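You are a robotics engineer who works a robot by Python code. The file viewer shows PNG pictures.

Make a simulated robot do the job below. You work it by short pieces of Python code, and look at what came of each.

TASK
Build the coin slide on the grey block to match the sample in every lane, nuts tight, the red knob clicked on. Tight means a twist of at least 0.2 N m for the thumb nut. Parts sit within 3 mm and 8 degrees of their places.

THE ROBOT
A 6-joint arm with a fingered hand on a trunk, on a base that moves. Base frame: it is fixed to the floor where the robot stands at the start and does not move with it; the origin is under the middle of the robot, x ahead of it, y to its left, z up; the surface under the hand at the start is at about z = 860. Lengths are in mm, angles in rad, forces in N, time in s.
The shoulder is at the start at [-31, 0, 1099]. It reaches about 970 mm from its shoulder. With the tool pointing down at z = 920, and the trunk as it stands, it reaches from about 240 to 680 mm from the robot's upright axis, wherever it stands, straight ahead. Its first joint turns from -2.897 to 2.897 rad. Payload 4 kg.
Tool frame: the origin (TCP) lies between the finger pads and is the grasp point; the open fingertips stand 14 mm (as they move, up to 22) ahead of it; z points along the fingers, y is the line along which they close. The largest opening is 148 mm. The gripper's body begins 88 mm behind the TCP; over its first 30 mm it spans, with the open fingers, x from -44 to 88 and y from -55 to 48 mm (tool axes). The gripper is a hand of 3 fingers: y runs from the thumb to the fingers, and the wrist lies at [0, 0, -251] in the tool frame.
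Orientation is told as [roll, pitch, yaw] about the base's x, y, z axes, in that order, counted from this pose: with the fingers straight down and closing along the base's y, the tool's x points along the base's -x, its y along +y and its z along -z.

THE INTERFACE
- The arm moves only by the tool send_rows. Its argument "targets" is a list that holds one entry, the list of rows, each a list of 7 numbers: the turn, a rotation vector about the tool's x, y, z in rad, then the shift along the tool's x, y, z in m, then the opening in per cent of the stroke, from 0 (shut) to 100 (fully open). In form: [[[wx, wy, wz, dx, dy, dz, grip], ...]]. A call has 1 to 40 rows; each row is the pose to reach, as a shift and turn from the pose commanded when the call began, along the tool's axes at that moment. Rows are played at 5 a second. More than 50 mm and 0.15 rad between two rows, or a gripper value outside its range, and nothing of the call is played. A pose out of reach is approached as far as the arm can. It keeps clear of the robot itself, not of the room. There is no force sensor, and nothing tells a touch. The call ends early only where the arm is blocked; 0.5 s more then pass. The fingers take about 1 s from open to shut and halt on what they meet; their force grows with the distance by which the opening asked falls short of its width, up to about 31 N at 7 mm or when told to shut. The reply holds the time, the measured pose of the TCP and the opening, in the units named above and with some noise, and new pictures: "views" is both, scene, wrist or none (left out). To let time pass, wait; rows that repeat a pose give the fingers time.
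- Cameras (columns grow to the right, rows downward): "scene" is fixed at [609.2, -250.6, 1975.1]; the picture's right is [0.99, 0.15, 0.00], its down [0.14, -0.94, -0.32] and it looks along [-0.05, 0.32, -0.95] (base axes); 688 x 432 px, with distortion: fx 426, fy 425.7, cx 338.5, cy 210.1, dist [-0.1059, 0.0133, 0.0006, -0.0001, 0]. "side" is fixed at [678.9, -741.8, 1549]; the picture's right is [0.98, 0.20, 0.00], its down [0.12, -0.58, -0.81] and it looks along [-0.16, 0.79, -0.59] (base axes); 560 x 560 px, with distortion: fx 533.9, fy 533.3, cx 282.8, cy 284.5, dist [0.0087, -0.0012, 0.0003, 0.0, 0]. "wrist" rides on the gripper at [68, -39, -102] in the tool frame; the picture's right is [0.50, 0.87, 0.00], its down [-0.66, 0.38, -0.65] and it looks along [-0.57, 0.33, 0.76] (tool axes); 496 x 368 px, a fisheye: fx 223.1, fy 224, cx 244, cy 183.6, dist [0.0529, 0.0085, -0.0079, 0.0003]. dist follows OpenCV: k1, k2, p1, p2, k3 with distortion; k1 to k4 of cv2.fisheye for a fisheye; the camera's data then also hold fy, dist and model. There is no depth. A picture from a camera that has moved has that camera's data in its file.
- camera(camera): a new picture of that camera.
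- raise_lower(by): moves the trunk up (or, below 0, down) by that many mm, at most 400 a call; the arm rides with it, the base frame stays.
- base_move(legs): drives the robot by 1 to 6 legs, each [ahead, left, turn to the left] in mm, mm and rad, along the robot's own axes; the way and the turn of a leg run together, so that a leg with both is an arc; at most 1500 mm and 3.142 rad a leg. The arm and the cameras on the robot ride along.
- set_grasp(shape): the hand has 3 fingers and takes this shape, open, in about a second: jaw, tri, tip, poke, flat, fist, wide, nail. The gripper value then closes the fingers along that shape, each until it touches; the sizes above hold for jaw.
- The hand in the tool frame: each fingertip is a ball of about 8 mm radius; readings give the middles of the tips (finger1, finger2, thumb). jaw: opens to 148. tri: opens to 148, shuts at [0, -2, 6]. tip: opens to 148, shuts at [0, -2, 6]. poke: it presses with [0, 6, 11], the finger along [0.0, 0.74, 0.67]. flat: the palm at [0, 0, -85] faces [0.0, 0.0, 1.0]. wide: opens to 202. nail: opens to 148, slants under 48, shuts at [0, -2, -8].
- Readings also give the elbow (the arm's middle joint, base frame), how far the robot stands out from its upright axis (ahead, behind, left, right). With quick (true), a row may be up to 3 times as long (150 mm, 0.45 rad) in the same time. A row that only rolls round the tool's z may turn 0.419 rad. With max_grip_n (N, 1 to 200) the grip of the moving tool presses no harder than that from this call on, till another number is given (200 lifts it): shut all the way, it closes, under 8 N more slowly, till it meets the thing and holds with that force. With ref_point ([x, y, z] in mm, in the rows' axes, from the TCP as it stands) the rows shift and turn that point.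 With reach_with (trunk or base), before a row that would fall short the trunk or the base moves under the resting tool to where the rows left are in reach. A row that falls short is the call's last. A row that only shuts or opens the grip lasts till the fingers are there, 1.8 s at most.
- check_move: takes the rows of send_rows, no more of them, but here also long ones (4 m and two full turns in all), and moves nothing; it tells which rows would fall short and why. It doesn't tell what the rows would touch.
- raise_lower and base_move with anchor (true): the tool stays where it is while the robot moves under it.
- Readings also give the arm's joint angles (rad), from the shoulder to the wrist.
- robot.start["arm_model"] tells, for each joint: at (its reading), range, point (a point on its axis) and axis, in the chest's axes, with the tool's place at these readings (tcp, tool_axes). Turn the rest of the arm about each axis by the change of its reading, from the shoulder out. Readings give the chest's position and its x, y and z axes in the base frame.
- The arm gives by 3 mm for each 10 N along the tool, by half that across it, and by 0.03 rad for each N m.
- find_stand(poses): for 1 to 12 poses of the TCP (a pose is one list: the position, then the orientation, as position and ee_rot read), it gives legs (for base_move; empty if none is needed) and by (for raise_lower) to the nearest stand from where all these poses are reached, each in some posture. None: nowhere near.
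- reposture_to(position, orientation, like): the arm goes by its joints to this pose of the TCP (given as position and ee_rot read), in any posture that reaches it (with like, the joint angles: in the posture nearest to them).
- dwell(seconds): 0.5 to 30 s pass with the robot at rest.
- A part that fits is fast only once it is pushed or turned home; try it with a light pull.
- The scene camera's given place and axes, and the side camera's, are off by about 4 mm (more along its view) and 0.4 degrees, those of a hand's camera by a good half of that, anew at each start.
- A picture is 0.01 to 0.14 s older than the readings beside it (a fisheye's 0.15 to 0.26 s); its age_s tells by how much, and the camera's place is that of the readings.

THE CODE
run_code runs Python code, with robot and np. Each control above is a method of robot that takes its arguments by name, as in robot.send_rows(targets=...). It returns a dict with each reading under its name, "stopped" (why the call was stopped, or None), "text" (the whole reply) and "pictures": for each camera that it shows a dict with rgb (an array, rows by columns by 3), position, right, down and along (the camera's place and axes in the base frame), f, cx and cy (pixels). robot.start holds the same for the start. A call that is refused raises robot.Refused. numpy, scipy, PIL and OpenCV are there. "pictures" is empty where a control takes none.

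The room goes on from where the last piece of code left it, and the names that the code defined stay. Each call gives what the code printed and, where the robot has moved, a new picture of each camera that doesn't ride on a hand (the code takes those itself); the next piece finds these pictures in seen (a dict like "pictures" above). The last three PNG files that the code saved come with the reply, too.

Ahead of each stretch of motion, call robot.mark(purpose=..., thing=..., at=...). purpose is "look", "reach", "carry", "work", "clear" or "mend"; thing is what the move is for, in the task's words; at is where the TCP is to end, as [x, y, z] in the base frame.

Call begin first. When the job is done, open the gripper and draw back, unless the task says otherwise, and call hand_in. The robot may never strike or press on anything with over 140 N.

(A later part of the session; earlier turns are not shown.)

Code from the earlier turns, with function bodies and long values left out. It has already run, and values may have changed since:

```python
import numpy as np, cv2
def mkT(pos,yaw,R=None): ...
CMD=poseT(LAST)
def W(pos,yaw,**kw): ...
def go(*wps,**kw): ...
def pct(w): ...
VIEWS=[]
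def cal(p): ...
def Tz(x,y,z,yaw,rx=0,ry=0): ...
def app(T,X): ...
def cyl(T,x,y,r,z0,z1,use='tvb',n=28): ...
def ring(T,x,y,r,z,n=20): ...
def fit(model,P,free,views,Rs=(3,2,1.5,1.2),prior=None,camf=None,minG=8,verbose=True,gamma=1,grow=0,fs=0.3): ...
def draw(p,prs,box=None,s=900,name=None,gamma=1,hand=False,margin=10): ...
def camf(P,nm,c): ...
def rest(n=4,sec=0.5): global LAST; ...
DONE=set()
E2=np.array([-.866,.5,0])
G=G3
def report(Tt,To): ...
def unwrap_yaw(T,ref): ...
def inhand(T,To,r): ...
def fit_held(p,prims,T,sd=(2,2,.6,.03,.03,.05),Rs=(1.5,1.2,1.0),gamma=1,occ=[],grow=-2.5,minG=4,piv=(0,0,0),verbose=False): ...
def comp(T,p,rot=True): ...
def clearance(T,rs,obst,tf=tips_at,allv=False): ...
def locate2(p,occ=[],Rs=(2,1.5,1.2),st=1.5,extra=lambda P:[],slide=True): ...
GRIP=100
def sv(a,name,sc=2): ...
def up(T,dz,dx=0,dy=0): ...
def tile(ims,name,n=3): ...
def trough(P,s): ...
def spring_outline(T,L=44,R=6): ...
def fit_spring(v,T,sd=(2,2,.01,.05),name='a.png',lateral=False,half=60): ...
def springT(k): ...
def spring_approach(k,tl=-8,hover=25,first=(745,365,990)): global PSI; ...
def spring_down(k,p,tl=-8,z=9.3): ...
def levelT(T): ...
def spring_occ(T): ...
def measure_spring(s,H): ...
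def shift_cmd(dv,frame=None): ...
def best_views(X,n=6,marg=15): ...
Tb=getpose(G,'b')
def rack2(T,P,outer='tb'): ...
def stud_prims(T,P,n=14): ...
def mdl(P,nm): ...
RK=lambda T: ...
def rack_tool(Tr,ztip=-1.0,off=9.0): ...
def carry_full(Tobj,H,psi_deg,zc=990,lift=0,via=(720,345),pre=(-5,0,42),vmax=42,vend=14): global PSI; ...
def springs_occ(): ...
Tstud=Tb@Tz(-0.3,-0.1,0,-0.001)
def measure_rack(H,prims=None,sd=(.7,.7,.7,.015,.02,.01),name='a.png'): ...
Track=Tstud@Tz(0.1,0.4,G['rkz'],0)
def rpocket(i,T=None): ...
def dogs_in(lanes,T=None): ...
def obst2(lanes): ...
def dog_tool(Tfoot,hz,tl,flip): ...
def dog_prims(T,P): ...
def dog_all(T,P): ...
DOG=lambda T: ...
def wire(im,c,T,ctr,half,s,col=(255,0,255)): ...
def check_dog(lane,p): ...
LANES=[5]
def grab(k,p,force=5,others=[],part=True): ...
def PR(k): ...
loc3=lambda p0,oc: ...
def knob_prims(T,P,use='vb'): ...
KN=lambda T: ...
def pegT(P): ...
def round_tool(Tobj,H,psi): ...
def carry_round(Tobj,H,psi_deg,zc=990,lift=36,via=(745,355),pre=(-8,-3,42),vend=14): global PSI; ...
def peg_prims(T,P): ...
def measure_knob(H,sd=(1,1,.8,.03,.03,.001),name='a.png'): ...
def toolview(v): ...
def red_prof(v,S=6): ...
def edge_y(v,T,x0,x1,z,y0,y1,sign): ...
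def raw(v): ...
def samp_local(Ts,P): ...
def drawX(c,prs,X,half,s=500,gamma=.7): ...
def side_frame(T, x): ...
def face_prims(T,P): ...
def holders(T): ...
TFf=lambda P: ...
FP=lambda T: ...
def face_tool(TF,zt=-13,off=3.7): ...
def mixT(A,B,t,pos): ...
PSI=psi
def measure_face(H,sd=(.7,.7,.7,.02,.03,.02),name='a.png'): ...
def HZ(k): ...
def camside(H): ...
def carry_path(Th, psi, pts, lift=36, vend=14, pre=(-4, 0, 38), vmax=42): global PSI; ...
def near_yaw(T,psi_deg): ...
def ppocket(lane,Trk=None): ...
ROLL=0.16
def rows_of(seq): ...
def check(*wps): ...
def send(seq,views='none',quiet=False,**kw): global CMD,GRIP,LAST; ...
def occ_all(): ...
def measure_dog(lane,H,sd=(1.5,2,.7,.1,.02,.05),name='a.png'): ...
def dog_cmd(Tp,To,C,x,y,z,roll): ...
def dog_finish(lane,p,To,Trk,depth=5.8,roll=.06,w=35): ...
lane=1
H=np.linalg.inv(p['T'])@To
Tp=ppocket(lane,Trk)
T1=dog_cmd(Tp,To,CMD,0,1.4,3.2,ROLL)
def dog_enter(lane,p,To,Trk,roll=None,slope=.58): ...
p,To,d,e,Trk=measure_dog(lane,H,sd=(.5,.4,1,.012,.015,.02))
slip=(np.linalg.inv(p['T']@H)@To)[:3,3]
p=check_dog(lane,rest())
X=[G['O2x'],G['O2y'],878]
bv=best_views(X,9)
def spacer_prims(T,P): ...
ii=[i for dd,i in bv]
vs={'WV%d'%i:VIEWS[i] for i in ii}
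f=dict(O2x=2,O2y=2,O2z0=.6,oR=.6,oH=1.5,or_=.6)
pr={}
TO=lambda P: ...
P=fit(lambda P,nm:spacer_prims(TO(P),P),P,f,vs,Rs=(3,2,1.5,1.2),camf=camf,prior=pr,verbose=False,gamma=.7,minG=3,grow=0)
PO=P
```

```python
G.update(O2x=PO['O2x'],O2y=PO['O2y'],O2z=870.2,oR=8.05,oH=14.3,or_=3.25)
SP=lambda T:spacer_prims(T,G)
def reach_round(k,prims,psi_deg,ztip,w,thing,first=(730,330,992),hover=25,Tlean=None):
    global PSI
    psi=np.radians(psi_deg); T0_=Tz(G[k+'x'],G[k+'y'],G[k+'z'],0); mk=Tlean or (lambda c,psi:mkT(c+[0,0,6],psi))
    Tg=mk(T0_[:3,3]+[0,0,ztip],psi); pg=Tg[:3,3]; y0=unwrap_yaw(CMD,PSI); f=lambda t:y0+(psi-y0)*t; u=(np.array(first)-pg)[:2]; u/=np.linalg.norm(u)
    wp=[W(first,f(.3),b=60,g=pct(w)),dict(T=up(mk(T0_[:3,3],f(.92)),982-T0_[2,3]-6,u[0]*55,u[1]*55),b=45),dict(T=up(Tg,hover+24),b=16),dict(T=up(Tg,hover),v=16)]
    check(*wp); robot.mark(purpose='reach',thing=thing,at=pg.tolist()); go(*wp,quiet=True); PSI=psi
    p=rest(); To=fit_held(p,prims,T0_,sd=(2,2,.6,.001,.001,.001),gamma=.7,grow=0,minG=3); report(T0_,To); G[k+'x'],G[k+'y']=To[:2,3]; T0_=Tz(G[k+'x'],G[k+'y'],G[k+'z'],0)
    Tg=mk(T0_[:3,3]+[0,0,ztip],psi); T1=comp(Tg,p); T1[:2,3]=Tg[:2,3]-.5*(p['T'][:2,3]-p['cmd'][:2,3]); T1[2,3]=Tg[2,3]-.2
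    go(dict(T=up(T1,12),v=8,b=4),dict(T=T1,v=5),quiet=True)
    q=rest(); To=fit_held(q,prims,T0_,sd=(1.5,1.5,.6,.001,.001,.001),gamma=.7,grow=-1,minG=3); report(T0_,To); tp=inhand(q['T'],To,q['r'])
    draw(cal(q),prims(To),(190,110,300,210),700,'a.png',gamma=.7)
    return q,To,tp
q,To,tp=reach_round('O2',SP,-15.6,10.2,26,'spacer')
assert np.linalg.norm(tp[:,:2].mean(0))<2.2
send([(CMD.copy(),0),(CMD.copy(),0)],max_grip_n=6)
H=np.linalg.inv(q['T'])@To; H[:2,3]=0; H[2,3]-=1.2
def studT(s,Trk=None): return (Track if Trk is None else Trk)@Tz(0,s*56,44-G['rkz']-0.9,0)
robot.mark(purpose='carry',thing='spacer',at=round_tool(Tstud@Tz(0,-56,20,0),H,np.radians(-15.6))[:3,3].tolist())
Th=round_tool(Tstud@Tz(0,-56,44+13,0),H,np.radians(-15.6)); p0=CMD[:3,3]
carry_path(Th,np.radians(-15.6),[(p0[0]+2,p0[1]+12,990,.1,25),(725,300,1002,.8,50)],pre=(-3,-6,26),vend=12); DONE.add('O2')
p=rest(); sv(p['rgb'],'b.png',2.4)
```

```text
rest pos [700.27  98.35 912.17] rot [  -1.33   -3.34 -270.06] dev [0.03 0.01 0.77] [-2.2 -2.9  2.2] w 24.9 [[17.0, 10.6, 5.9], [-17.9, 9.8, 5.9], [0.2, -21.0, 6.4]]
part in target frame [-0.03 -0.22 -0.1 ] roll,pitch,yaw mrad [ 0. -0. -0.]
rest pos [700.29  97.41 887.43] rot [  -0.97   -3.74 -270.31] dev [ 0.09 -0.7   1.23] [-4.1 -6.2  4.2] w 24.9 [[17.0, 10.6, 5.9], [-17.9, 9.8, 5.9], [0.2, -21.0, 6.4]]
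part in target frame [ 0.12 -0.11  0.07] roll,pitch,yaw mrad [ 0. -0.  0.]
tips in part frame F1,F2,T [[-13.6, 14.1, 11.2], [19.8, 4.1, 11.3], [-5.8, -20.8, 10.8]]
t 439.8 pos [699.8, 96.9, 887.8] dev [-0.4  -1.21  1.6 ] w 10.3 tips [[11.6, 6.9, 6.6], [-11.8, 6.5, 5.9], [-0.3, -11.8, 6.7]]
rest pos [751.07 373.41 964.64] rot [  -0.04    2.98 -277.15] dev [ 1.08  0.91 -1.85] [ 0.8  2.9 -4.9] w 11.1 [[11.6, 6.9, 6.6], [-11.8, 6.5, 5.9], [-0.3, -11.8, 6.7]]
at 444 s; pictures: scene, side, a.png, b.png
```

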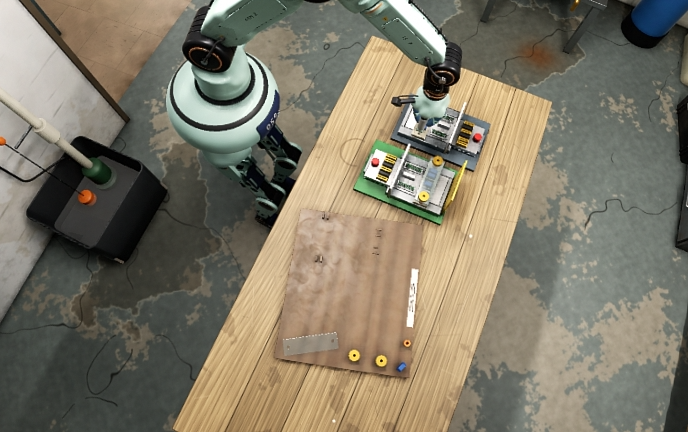

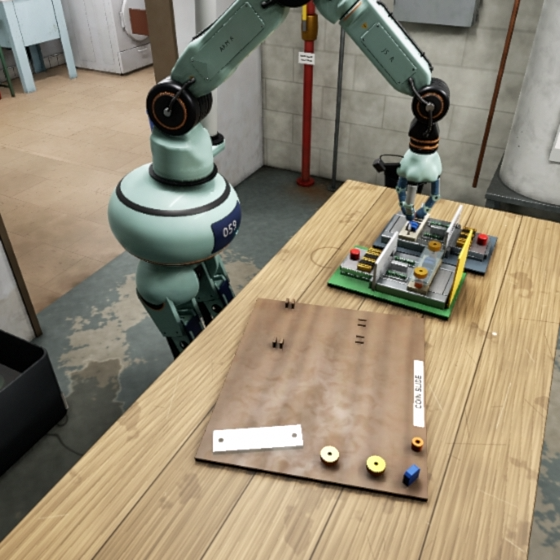

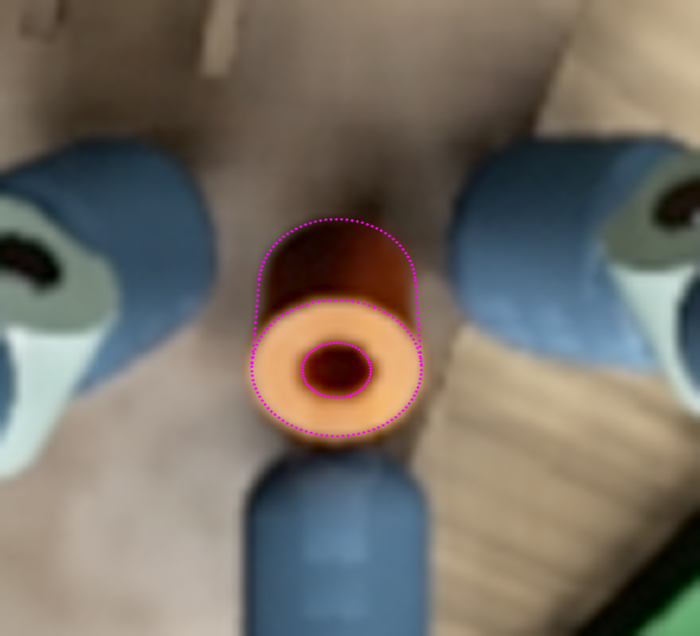

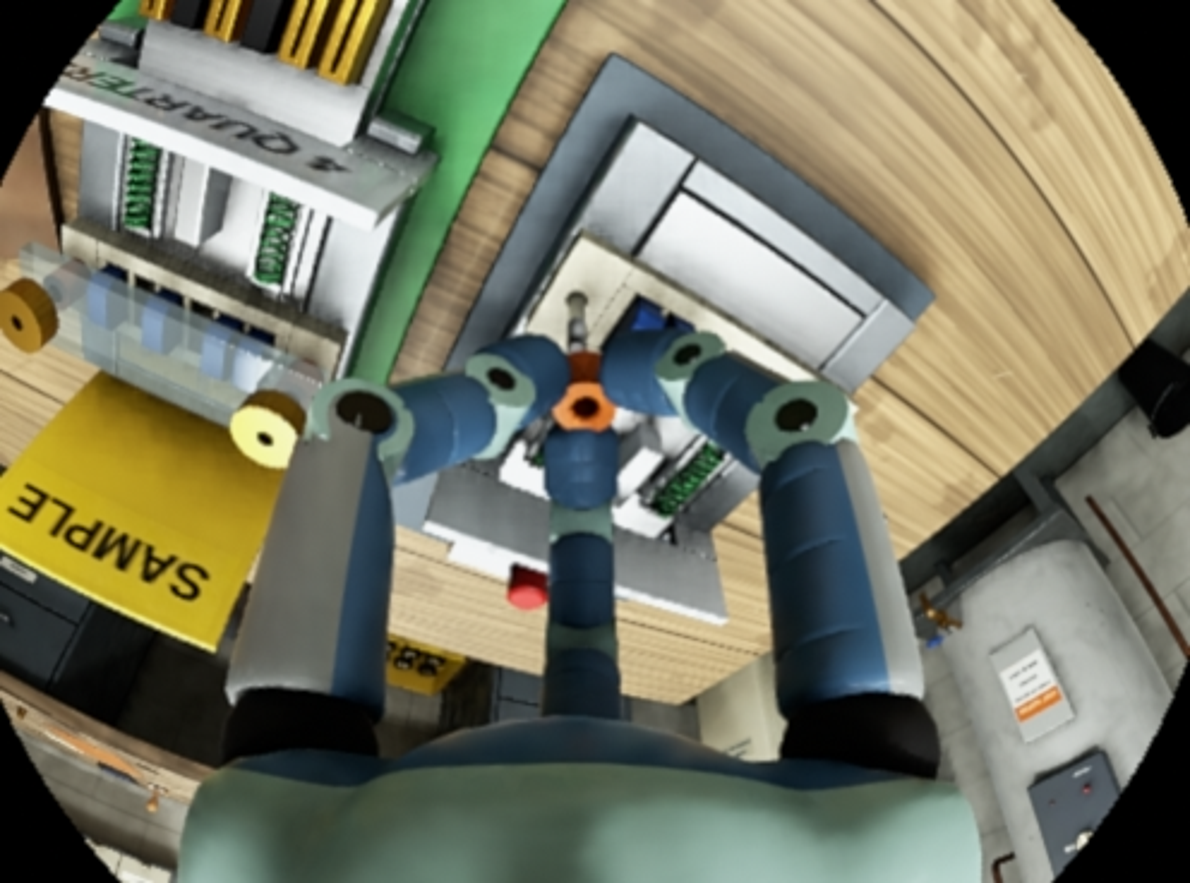

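```python
def stud_only(T,P=None,z0=0): return [cyl(T,0,0,2.6,z0+.5,25,'v',12),cyl(T,0,0,2.9,27,42.5,'v',14),ring(T,0,0,2.1,43.6,10)]
E2a=np.array(E2,float); EP=np.cross([0,0,1.],E2a)
def fit_round(p,prims,H,e2=0.,sd_e2=.25,sd=(1.2,1.5,.04),piv=(0,0,8),occ=[]):
    # in-hand pose of a round part: its place along the camera's direction is taken from the fingers
    R=np.c_[E2a,-EP,[0,0,-1.]]; H0=np.eye(4); H0[:3,:3]=R; H0[:3,3]=E2a*e2+EP*(H[:3,3]@EP)+[0,0,H[2,3]]
    To=fit_held(p,prims,p['T']@H0,sd=(sd_e2,sd[0],sd[1],sd[2],sd[2],.001),gamma=.7,piv=piv,grow=-3,minG=3,occ=occ)
    Hn=np.linalg.inv(p['T'])@To; print('in hand: e2 %.2f perp %.2f z %.2f'%(Hn[:3,3]@E2a,Hn[:3,3]@EP,Hn[2,3]),'lean',(np.linalg.inv(H0)@Hn)[:2,2].round(3)); return Hn
def measure_round(p0,s,prims,H,name='a.png',extra_occ=[],box_=(200,100,290,200),**kw):
    H=fit_round(p0,prims,H,**kw); oc=[dict(q,use='') for q in prims(p0['T']@H)[:1]]+extra_occ
    p,u=locate2(p0,oc+occ_all(),extra=lambda P:RK(Track))
    Ts0=Tstud@Tz(0,s*56,0,0)
    Ts=fit_held(p,lambda T:stud_only(T,z0=STZ[s]),Ts0,sd=(.7,.7,.01,.001,.001,.001),occ=oc,grow=0,minG=3,gamma=.8); print('stud',(np.linalg.inv(Ts0)@Ts)[:2,3])
    To=p['T']@H; d=(np.linalg.inv(Ts)@To)[:3,3]; print('part foot vs stud',d,'vs model stud',(np.linalg.inv(Ts0)@To)[:3,3],'camera',app(np.linalg.inv(Ts),np.array([cal(p)['position']]))[0].round())
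    draw(cal(p),prims(To)+stud_only(Ts,z0=STZ[s])+RK(Track),box_,1000,name,gamma=.7)
    return p,To,d,H,Ts
STZ={1:11.,-1:11.}
p,To,d,H,Ts=measure_round(p,-1,SP,H,e2=.3)
```

```text
in hand: e2 0.41 perp -0.78 z 15.17 lean [-0.    0.02]
view shift [-0.52  0.04 -0.15 -0.79  1.33 -0.58] slide 62.19 0.65 0.0043
stud [-0.04 -0.37]
part foot vs stud [ 0.23  2.29 55.79] vs model stud [ 0.19  1.92 55.79] camera [-70. -38. 176.]
at 444 s; pictures: a.png
```

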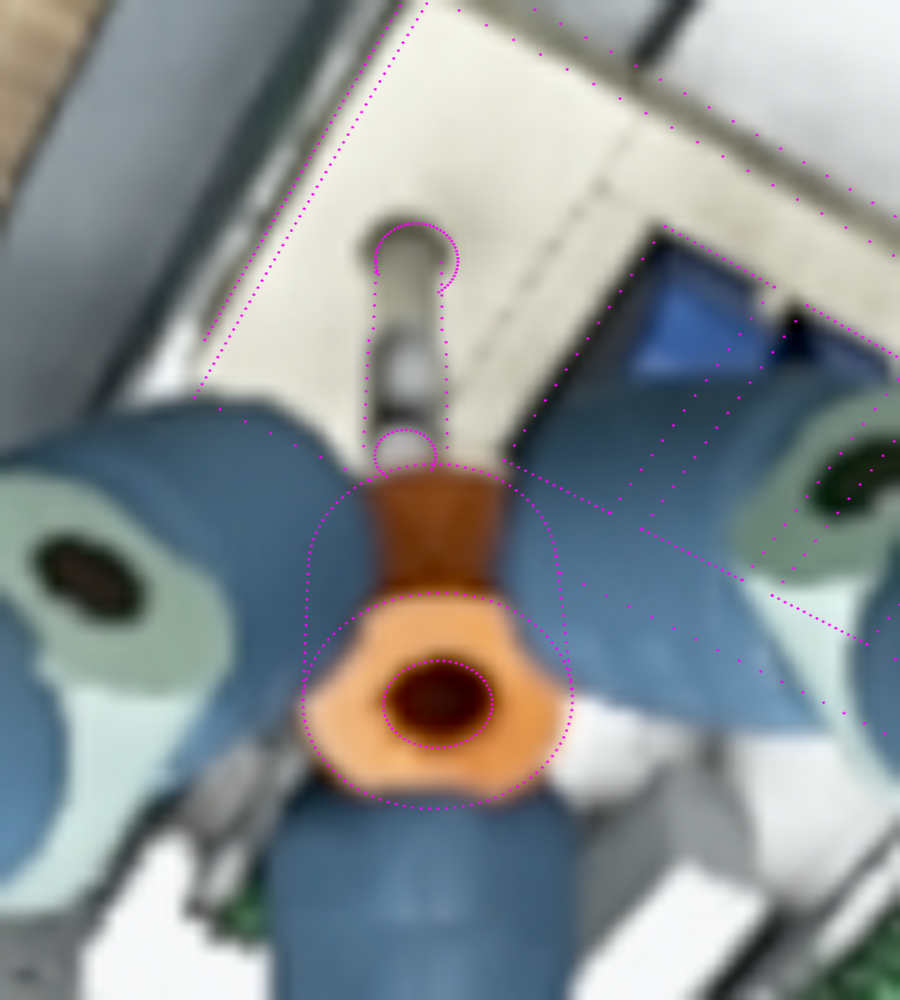

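```python
G['rkz']=11.3; Track=Tstud@Tz(0.3,-0.4,G['rkz'],0)
T1=shift_cmd([-d[0],-d[1],46.2-d[2]-1.0]); go(dict(T=up(T1,5),v=3.5,b=1.5),dict(T=T1,v=3),quiet=True)
p,To,d,H,Ts=measure_round(rest(),-1,SP,H,e2=.3)
```

```text
rest pos [750.05 370.26 957.31] rot [   0.31    2.74 -277.37] dev [ 0.89 -0.1   1.41] [ 1.   2.6 -5.1] w 10.9 [[11.6, 6.9, 6.6], [-11.8, 6.5, 5.9], [-0.3, -11.8, 6.7]]
in hand: e2 0.30 perp -1.17 z 15.65 lean [0.   0.01]
view shift [-1.06  0.88 -0.28 -1.06  1.27 -0.11] slide 62.18 0.76 0.004
stud [ 0.16 -0.31]
part foot vs stud [-1.15 -0.13 47.84] vs model stud [-0.99 -0.45 47.84] camera [-71. -40. 169.]
at 446 s; pictures: scene, side, a.png
```

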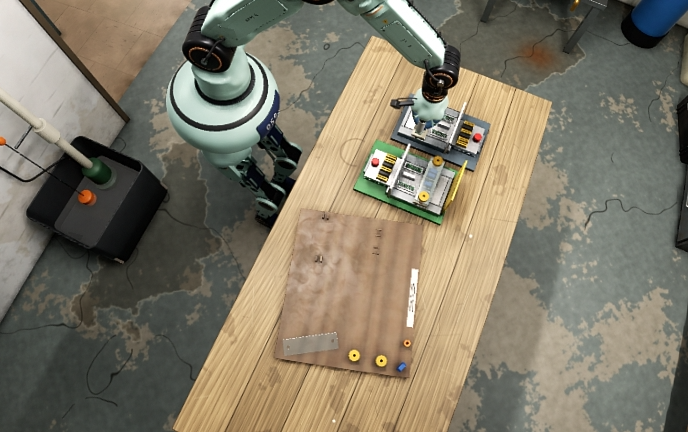

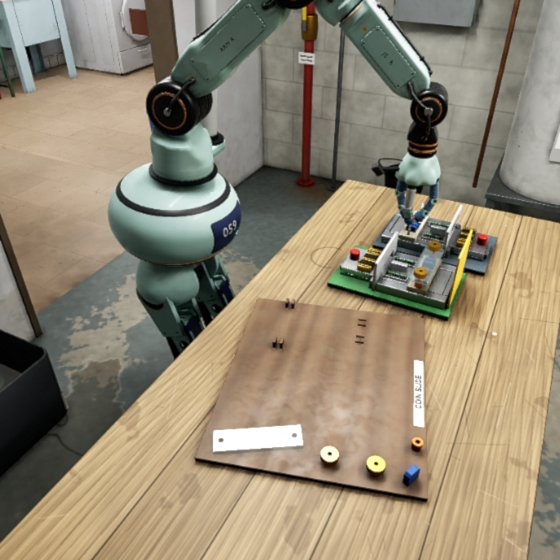

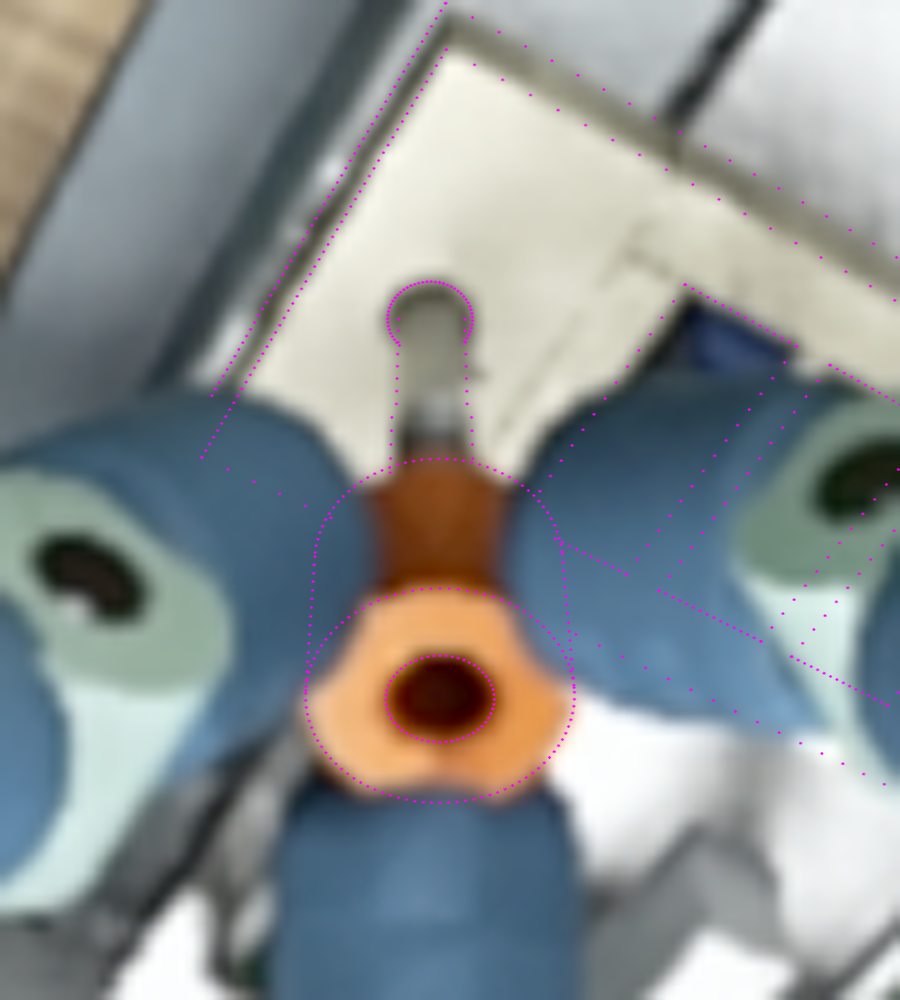

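```python
import inspect
p,To,d,H,Ts=measure_round(rest(),-1,SP,H,e2=.3)
for zf in [24,22,20,18,16,14,11.3]:
    Tt=round_tool(Tstud@Tz(0,-56,zf,0),H,PSI)
    try: print(zf,[clearance(Tt,[r],obst2(LANES),allv=True) for r in (16,20)])
    except Exception as e: print(e); break
```

```text
rest pos [750.05 370.26 957.31] rot [   0.3     2.77 -277.37] dev [ 0.88 -0.1   1.41] [ 1.   2.6 -5.1] w 10.9 [[11.6, 6.9, 6.6], [-11.8, 6.5, 5.9], [-0.3, -11.8, 6.7]]
in hand: e2 0.43 perp -1.09 z 15.54 lean [-0.01  0.01]
view shift [-1.05  0.9  -0.34 -1.1   1.21 -0.17] slide 62.18 0.74 0.0039
stud [ 0.2  -0.34]
part foot vs stud [-1.02 -0.09 47.9 ] vs model stud [-0.82 -0.43 47.9 ] camera [-71. -40. 169.]
24 [[(3.3, 'block', 'F2', 0, 16.0), (4.8, 'dogs', 'F2', 0, 16.0), (12.7, 'rack', 'F1', 0, 16.0), (14.4, 'sample', 'T', 15, 16.0), (22.3, 'springs', 'F2', 1, 16.0)], [(5.4, 'dogs', 'F2', 0, 20.0), (7.2, 'block', 'F2', 0, 20.0), (12.7, 'rack', 'F1', 0, 20.0), (13.6, 'sample', 'T', 14, 20.0), (19.6, 'springs', 'F2', 0, 20.0)]]
22 [[(3.3, 'block', 'F2', 0, 16.0), (3.5, 'dogs', 'F2', 0, 16.0), (10.7, 'rack', 'F1', 0, 16.0), (13.1, 'sample', 'T', 15, 16.0), (20.8, 'springs', 'F2', 1, 16.0)], [(4.2, 'dogs', 'F2', 0, 20.0), (7.2, 'block', 'F2', 0, 20.0), (10.7, 'rack', 'F1', 0, 20.0), (12.5, 'sample', 'T', 14, 20.0), (18.1, 'springs', 'F2', 0, 20.0)]]
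20 [[(2.5, 'dogs', 'F2', 0, 16.0), (3.3, 'block', 'F2', 0, 16.0), (8.7, 'rack', 'F1', 0, 16.0), (12.0, 'sample', 'T', 15, 16.0), (19.4, 'springs', 'F2', 2, 16.0)], [(3.2, 'dogs', 'F2', 0, 20.0), (7.2, 'block', 'F2', 0, 20.0), (8.7, 'rack', 'F1', 0, 20.0), (11.2, 'sample', 'T', 15, 20.0), (16.7, 'springs', 'F2', 0, 20.0)]]
18 [[(1.7, 'dogs', 'F2', 0, 16.0), (3.3, 'block', 'F2', 0, 16.0), (6.7, 'rack', 'F1', 0, 16.0), (10.8, 'sample', 'T', 16, 16.0), (17.9, 'springs', 'F2', 2, 16.0)], [(2.1, 'dogs', 'F2', 0, 20.0), (6.7, 'rack', 'F1', 0, 20.0), (7.2, 'block', 'F2', 0, 20.0), (10.0, 'sample', 'T', 15, 20.0), (15.3, 'springs', 'F2', 1, 20.0)]]
16 [[(1.2, 'dogs', 'F2', 0, 16.0), (3.3, 'block', 'F2', 0, 16.0), (4.7, 'rack', 'F1', 0, 16.0), (9.4, 'sample', 'T', 18, 16.0), (16.3, 'slide', 'F1', 0, 16.0)], [(0.8, 'dogs', 'F2', 0, 20.0), (4.7, 'rack', 'F1', 0, 20.0), (7.2, 'block', 'F2', 0, 20.0), (8.9, 'sample', 'T', 16, 20.0), (13.9, 'springs', 'F2', 1, 20.0)]]
14 [[(0.3, 'dogs', 'F2', 0, 16.0), (2.7, 'rack', 'F1', 0, 16.0), (3.3, 'block', 'F2', 0, 16.0), (8.1, 'sample', 'T', 18, 16.0), (14.3, 'slide', 'F1', 0, 16.0)], [(-0.1, 'dogs', 'F2', 0, 20.0), (2.7, 'rack', 'F1', 0, 20.0), (7.2, 'block', 'F2', 0, 20.0), (7.5, 'sample', 'T', 18, 20.0), (12.4, 'springs', 'F2', 2, 20.0)]]
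11.3 [[(-0.4, 'dogs', 'F2', 1, 16.0), (0.0, 'rack', 'F1', 0, 16.0), (3.3, 'block', 'F2', 0, 16.0), (6.4, 'sample', 'T', 18, 16.0), (11.7, 'slide', 'F1', 0, 16.0)], [(-0.8, 'dogs', 'F2', 0, 20.0), (0.0, 'rack', 'F1', 0, 20.0), (5.7, 'sample', 'T', 18, 20.0), (7.2, 'block', 'F2', 0, 20.0), (10.5, 'springs', 'F2', 2, 20.0)]]
at 447 s; pictures: scene, side, a.png
```

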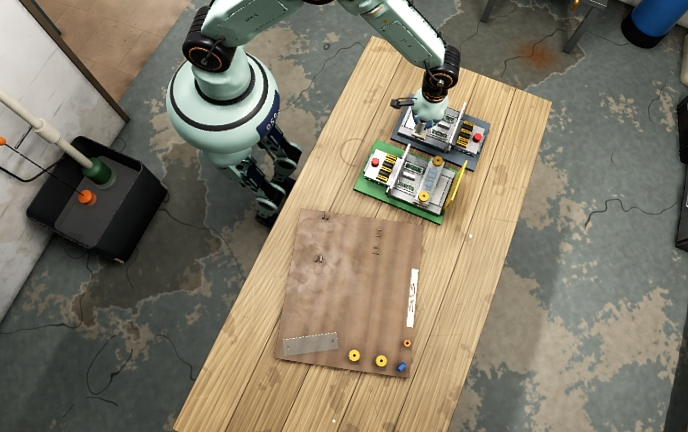

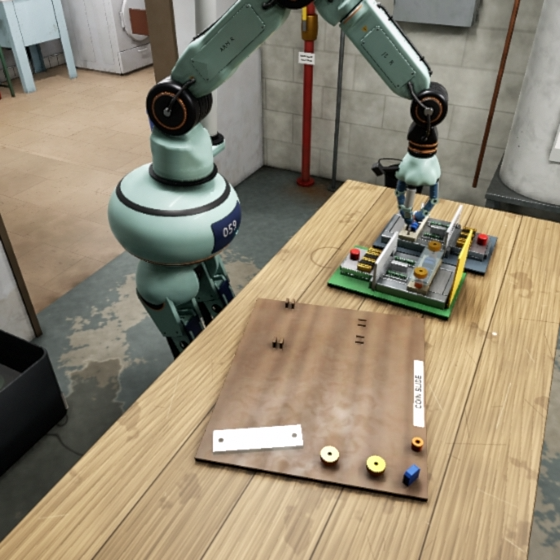

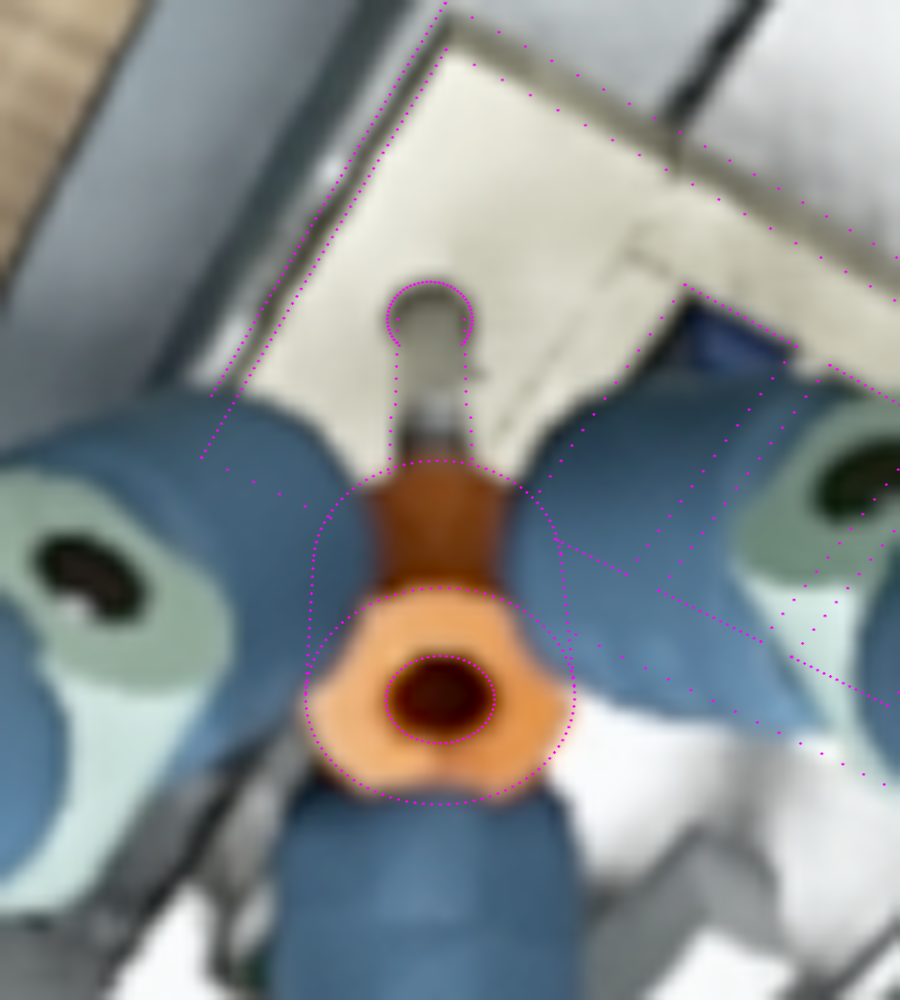

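```python
robot.mark(purpose='carry',thing='spacer',at=(CMD[:3,3]+[1,0,-29]).tolist())
go(dict(T=shift_cmd([1.0,0.15,-1.2]),v=2),dict(T=shift_cmd([1.0,0.15,-2.5]),v=2),quiet=True)
p,To,d,H,Ts=measure_round(rest(),-1,SP,H,e2=.3)
```

```text
rest pos [749.44 370.37 953.46] rot [  -0.39    2.12 -276.65] dev [-0.73  0.13  0.05] [ 0.2  2.1 -4.4] w 10.9 [[11.6, 6.9, 6.6], [-11.8, 6.5, 5.9], [-0.3, -11.8, 6.7]]
in hand: e2 0.39 perp -1.22 z 15.52 lean [-0.01  0.  ]
view shift [-0.42  0.77  0.72 -0.7   0.77 -0.51] slide 62.15 0.79 0.0047
stud [ 0.19 -0.26]
part foot vs stud [-1.07 -0.1  45.12] vs model stud [-0.88 -0.36 45.12] camera [-71. -40. 166.]
at 448 s; pictures: scene, side, a.png
```

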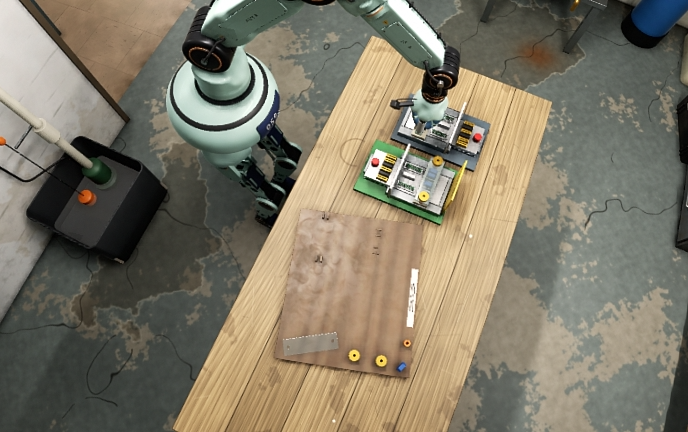

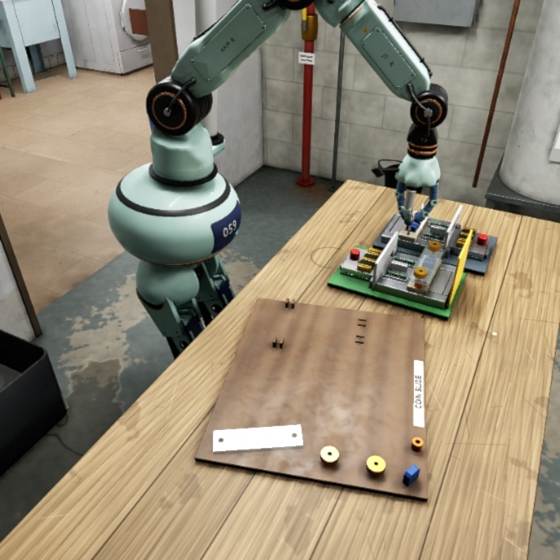

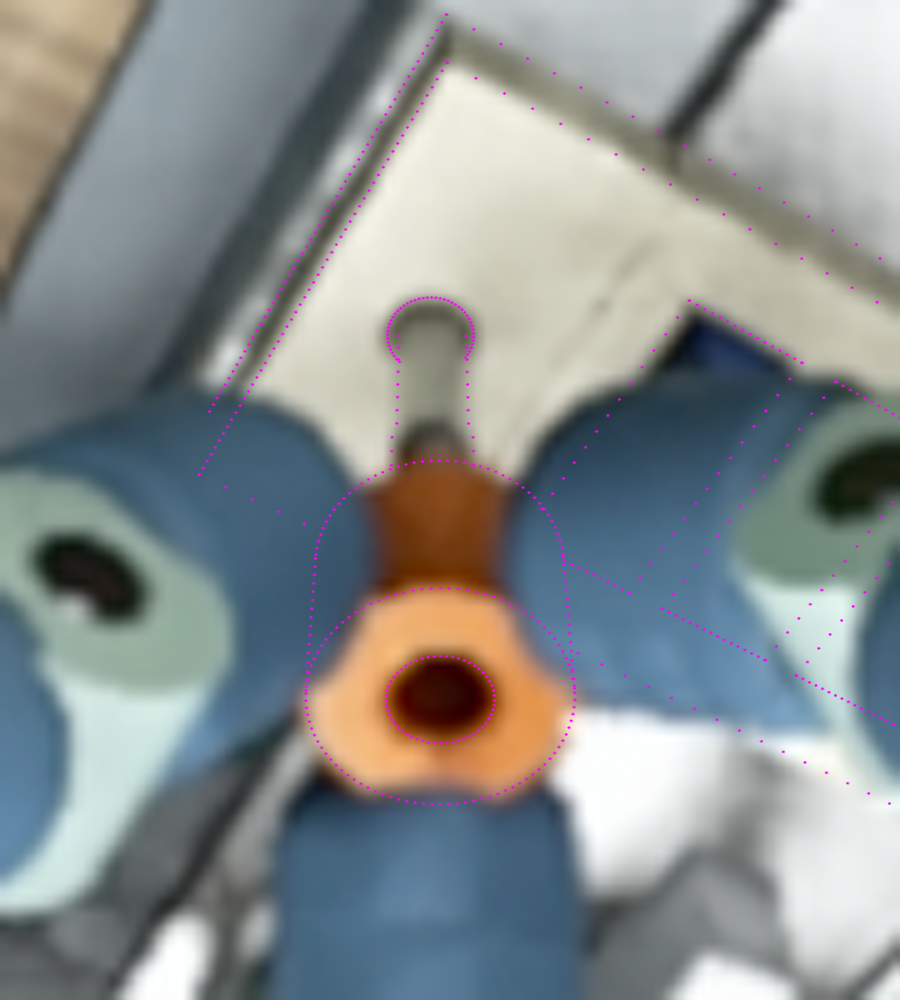

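```python
go(dict(T=shift_cmd([0.9,0.1,-0.3]),v=2),dict(T=shift_cmd([0.9,0.1,-6.5]),v=1.5),quiet=True)
p,To,d,H2,Ts=measure_round(rest(),-1,SP,H,e2=.3)
```

```text
rest pos [750.52 370.39 947.79] rot [  -0.49    3.8  -277.16] dev [-0.54  0.29  0.89] [ 0.6  3.8 -4.9] w 10.6 [[11.6, 6.9, 6.6], [-11.8, 6.5, 5.9], [-0.3, -11.8, 6.7]]
in hand: e2 0.14 perp -1.19 z 15.88 lean [0.02 0.01]
view shift [-0.27  0.67 -0.13 -1.35  1.73 -0.05] slide 62.18 0.71 0.0038
stud [ 0.14 -0.21]
part foot vs stud [-0.05 -0.06 38.25] vs model stud [ 0.08 -0.27 38.25] camera [-70. -40. 160.]
at 450 s; pictures: scene, side, a.png
```

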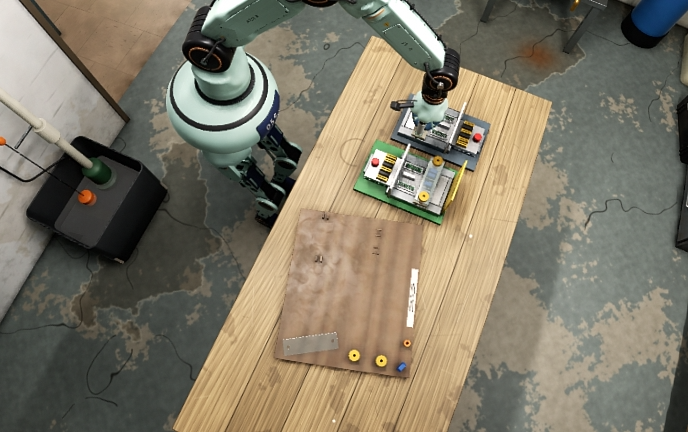

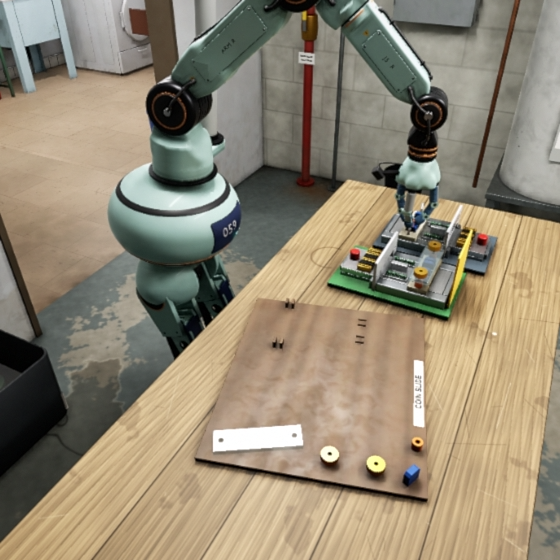

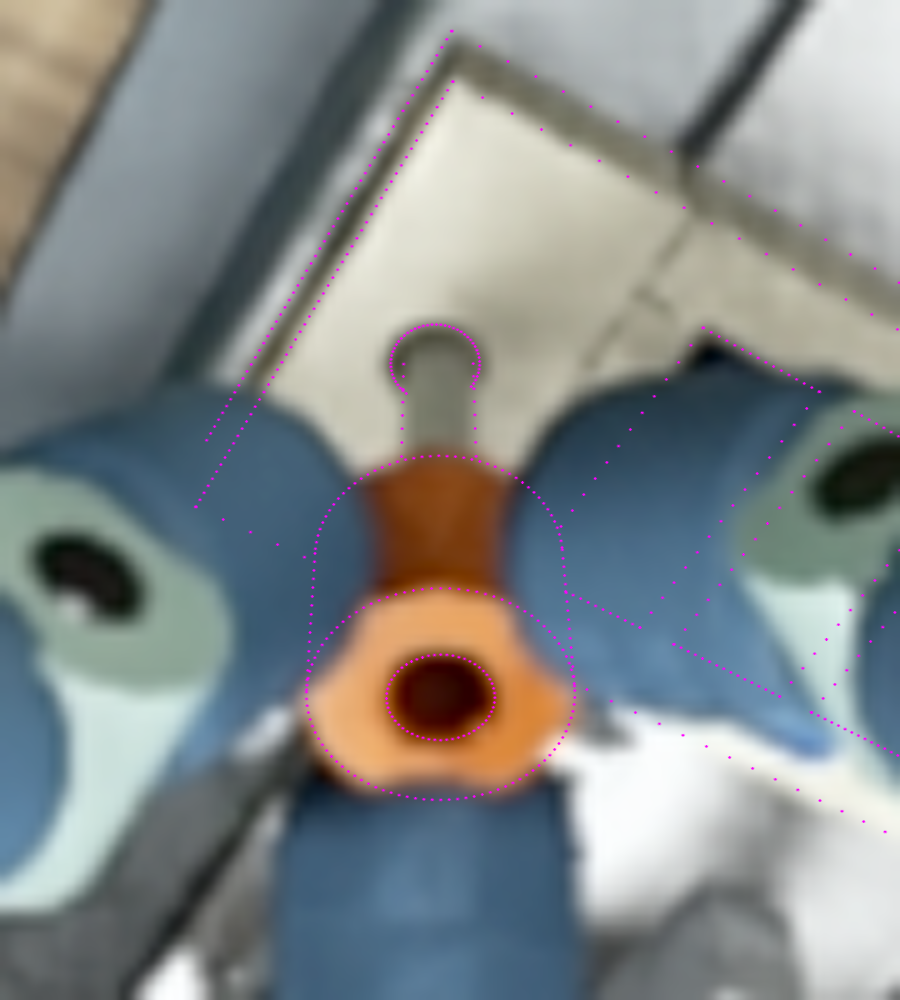

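```python
go(dict(T=shift_cmd([0,0,-19]),v=4),quiet=True)
p,To,d,H2,Ts=measure_round(rest(),-1,SP,H,e2=.3)
```

```text
rest pos [750.81 370.29 926.97] rot [   0.66    2.87 -275.62] dev [-0.25  0.19 -0.93] [ 1.4  2.6 -3.3] w 10.6 [[12.5, 8.3, 6.3], [-11.9, 7.0, 4.9], [-0.3, -11.8, 6.7]]
in hand: e2 0.34 perp -1.29 z 15.65 lean [-0.01 -0.01]
view shift [-0.84 -0.24  0.03 -2.35 -0.3  -0.29] slide 62.06 0.61 0.0041
Traceback (most recent call last):
  File "code201", line 12, in measure_round
    Ts=fit_held(p,lambda T:stud_only(T,z0=STZ[s]),Ts0,sd=(.7,.7,.01,.001,.001,.001),occ=oc,grow=0,minG=3,gamma=.8); print('stud',(np.linalg.inv(Ts0)@Ts)[:2,3])
  File "code57", line 20, in fit_held
    T1=coarse(cal(p),prims,T,sd,gamma,occ,grow,piv=piv); D=Pi@np.linalg.inv(T)@T1@Pv
  File "code57", line 13, in coarse
    Z=rng.normal(size=(N,6)); s=sc(Z)
                                ~~^^^
  File "code57", line 11, in sc
    g=cv2.remap(gx,U[...,0],U[...,1],cv2.INTER_LINEAR)*n[None,:,0,None]+cv2.remap(gy,U[...,0],U[...,1],cv2.INTER_LINEAR)*n[None,:,1,None]
      ~~~~~~~~~^^^^^^^^^^^^^^^^^^^^^^^^^^^^^^^^^^^^^^^
cv2.error: OpenCV(4.12.0) /io/opencv/modules/imgproc/src/imgwarp.cpp:1703: error: (-215:Assertion failed) !_map1.empty() in function 'remap'
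at 452 s; pictures: scene, side
```

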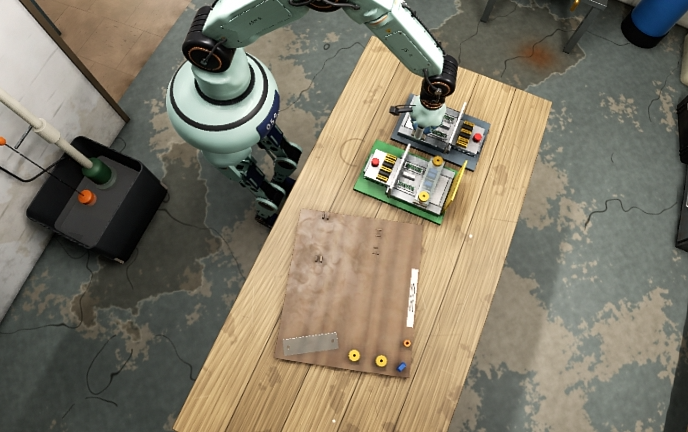

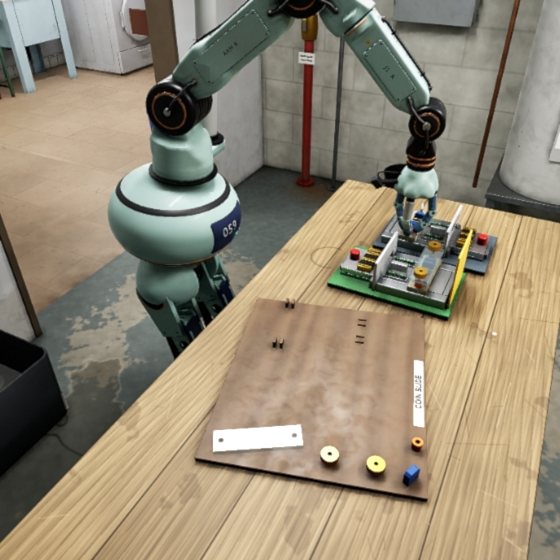

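```python
p=VIEWS[-1]; To=p['T']@H
print((np.linalg.inv(Tb)@To)[:3,3])
draw(cal(p),SP(To)+RK(Track),(180,90,310,220),900,'a.png',gamma=.7)
Tt=CMD
for r in (16,18,19.5,21): print(r,clearance(p['T'],[r],obst2(LANES),allv=True))
```

```text
[  0.72 -56.76  17.92]
16 [(1.8, 'dogs', 'F1', 0, 16.0), (2.2, 'block', 'F1', 0, 16.0), (6.6, 'rack', 'F2', 0, 16.0), (10.7, 'sample', 'T', 16, 16.0), (17.5, 'springs', 'F2', 2, 16.0)]
18 [(1.9, 'dogs', 'F1', 0, 18.0), (4.2, 'block', 'F1', 0, 18.0), (6.6, 'rack', 'F2', 0, 18.0), (10.3, 'sample', 'T', 15, 18.0), (16.2, 'springs', 'F2', 1, 18.0)]
19.5 [(2.1, 'dogs', 'F1', 0, 19.5), (5.7, 'block', 'F1', 0, 19.5), (6.6, 'rack', 'F2', 0, 19.5), (10.0, 'sample', 'T', 15, 19.5), (15.2, 'springs', 'F2', 1, 19.5)]
21 [(2.1, 'dogs', 'F1', 0, 21.0), (6.6, 'rack', 'F2', 0, 21.0), (7.2, 'block', 'F1', 0, 21.0), (9.7, 'sample', 'T', 15, 21.0), (14.3, 'springs', 'F2', 0, 21.0)]
at 452 s; pictures: a.png
```

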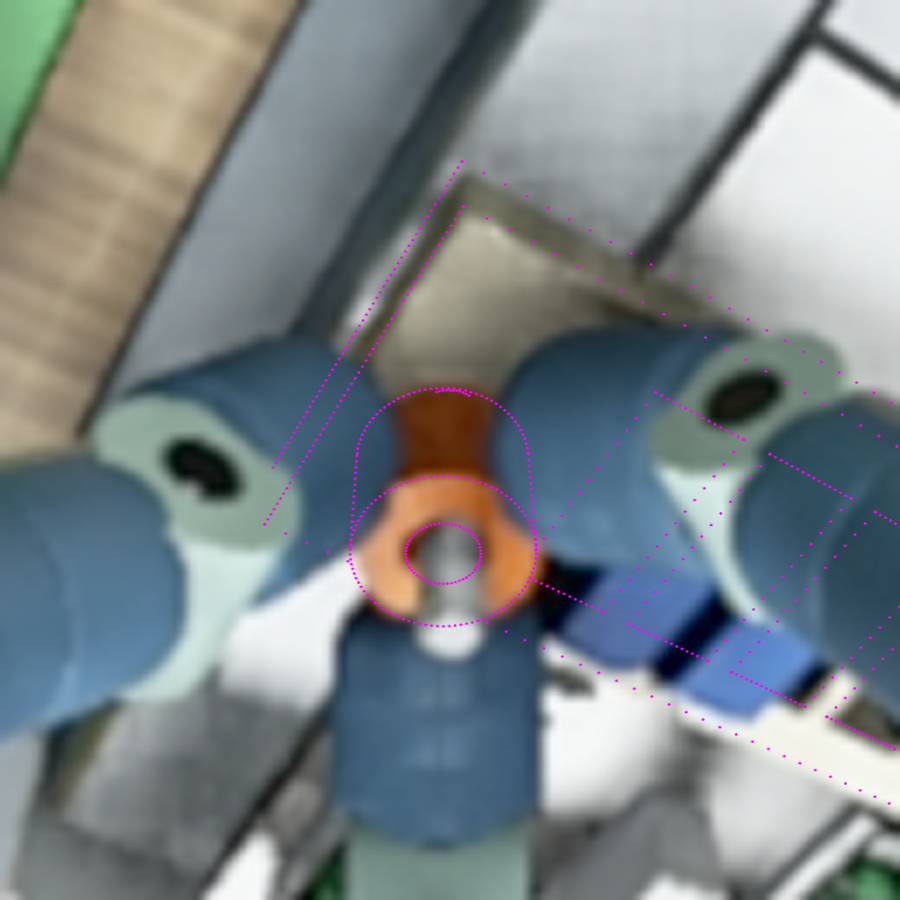

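```python
robot.mark(purpose='clear',thing='spacer',at=(CMD[:3,3]+[0,0,60]).tolist())
send([(up(CMD,.8),pct(23))],quiet=True)
go(dict(T=up(CMD,22),v=10,b=6),dict(T=up(CMD,58),v=20),quiet=True)
p=rest(); p,u=locate2(p,occ_all(),extra=lambda P:RK(Track))
Tsp=Tstud@Tz(0,-56,11.3,0)
draw(cal(p),SP(Tsp)+RK(Track)+dogs_in(LANES),(190,50,320,180),900,'a.png',gamma=.7)
```

```text
rest pos [752.48 372.11 986.4 ] rot [  -0.24    3.56 -276.65] dev [ 1.42  2.02 -0.3 ] [ 0.7  3.5 -4.4] w 22.9 [[16.5, 9.9, 5.9], [-17.1, 9.7, 5.6], [0.2, -19.2, 5.1]]
view shift [-0.68  0.12 -0.07 -0.16  1.98 -1.46] slide 62.2 0.54 0.0036
at 455 s; pictures: scene, side, a.png
```

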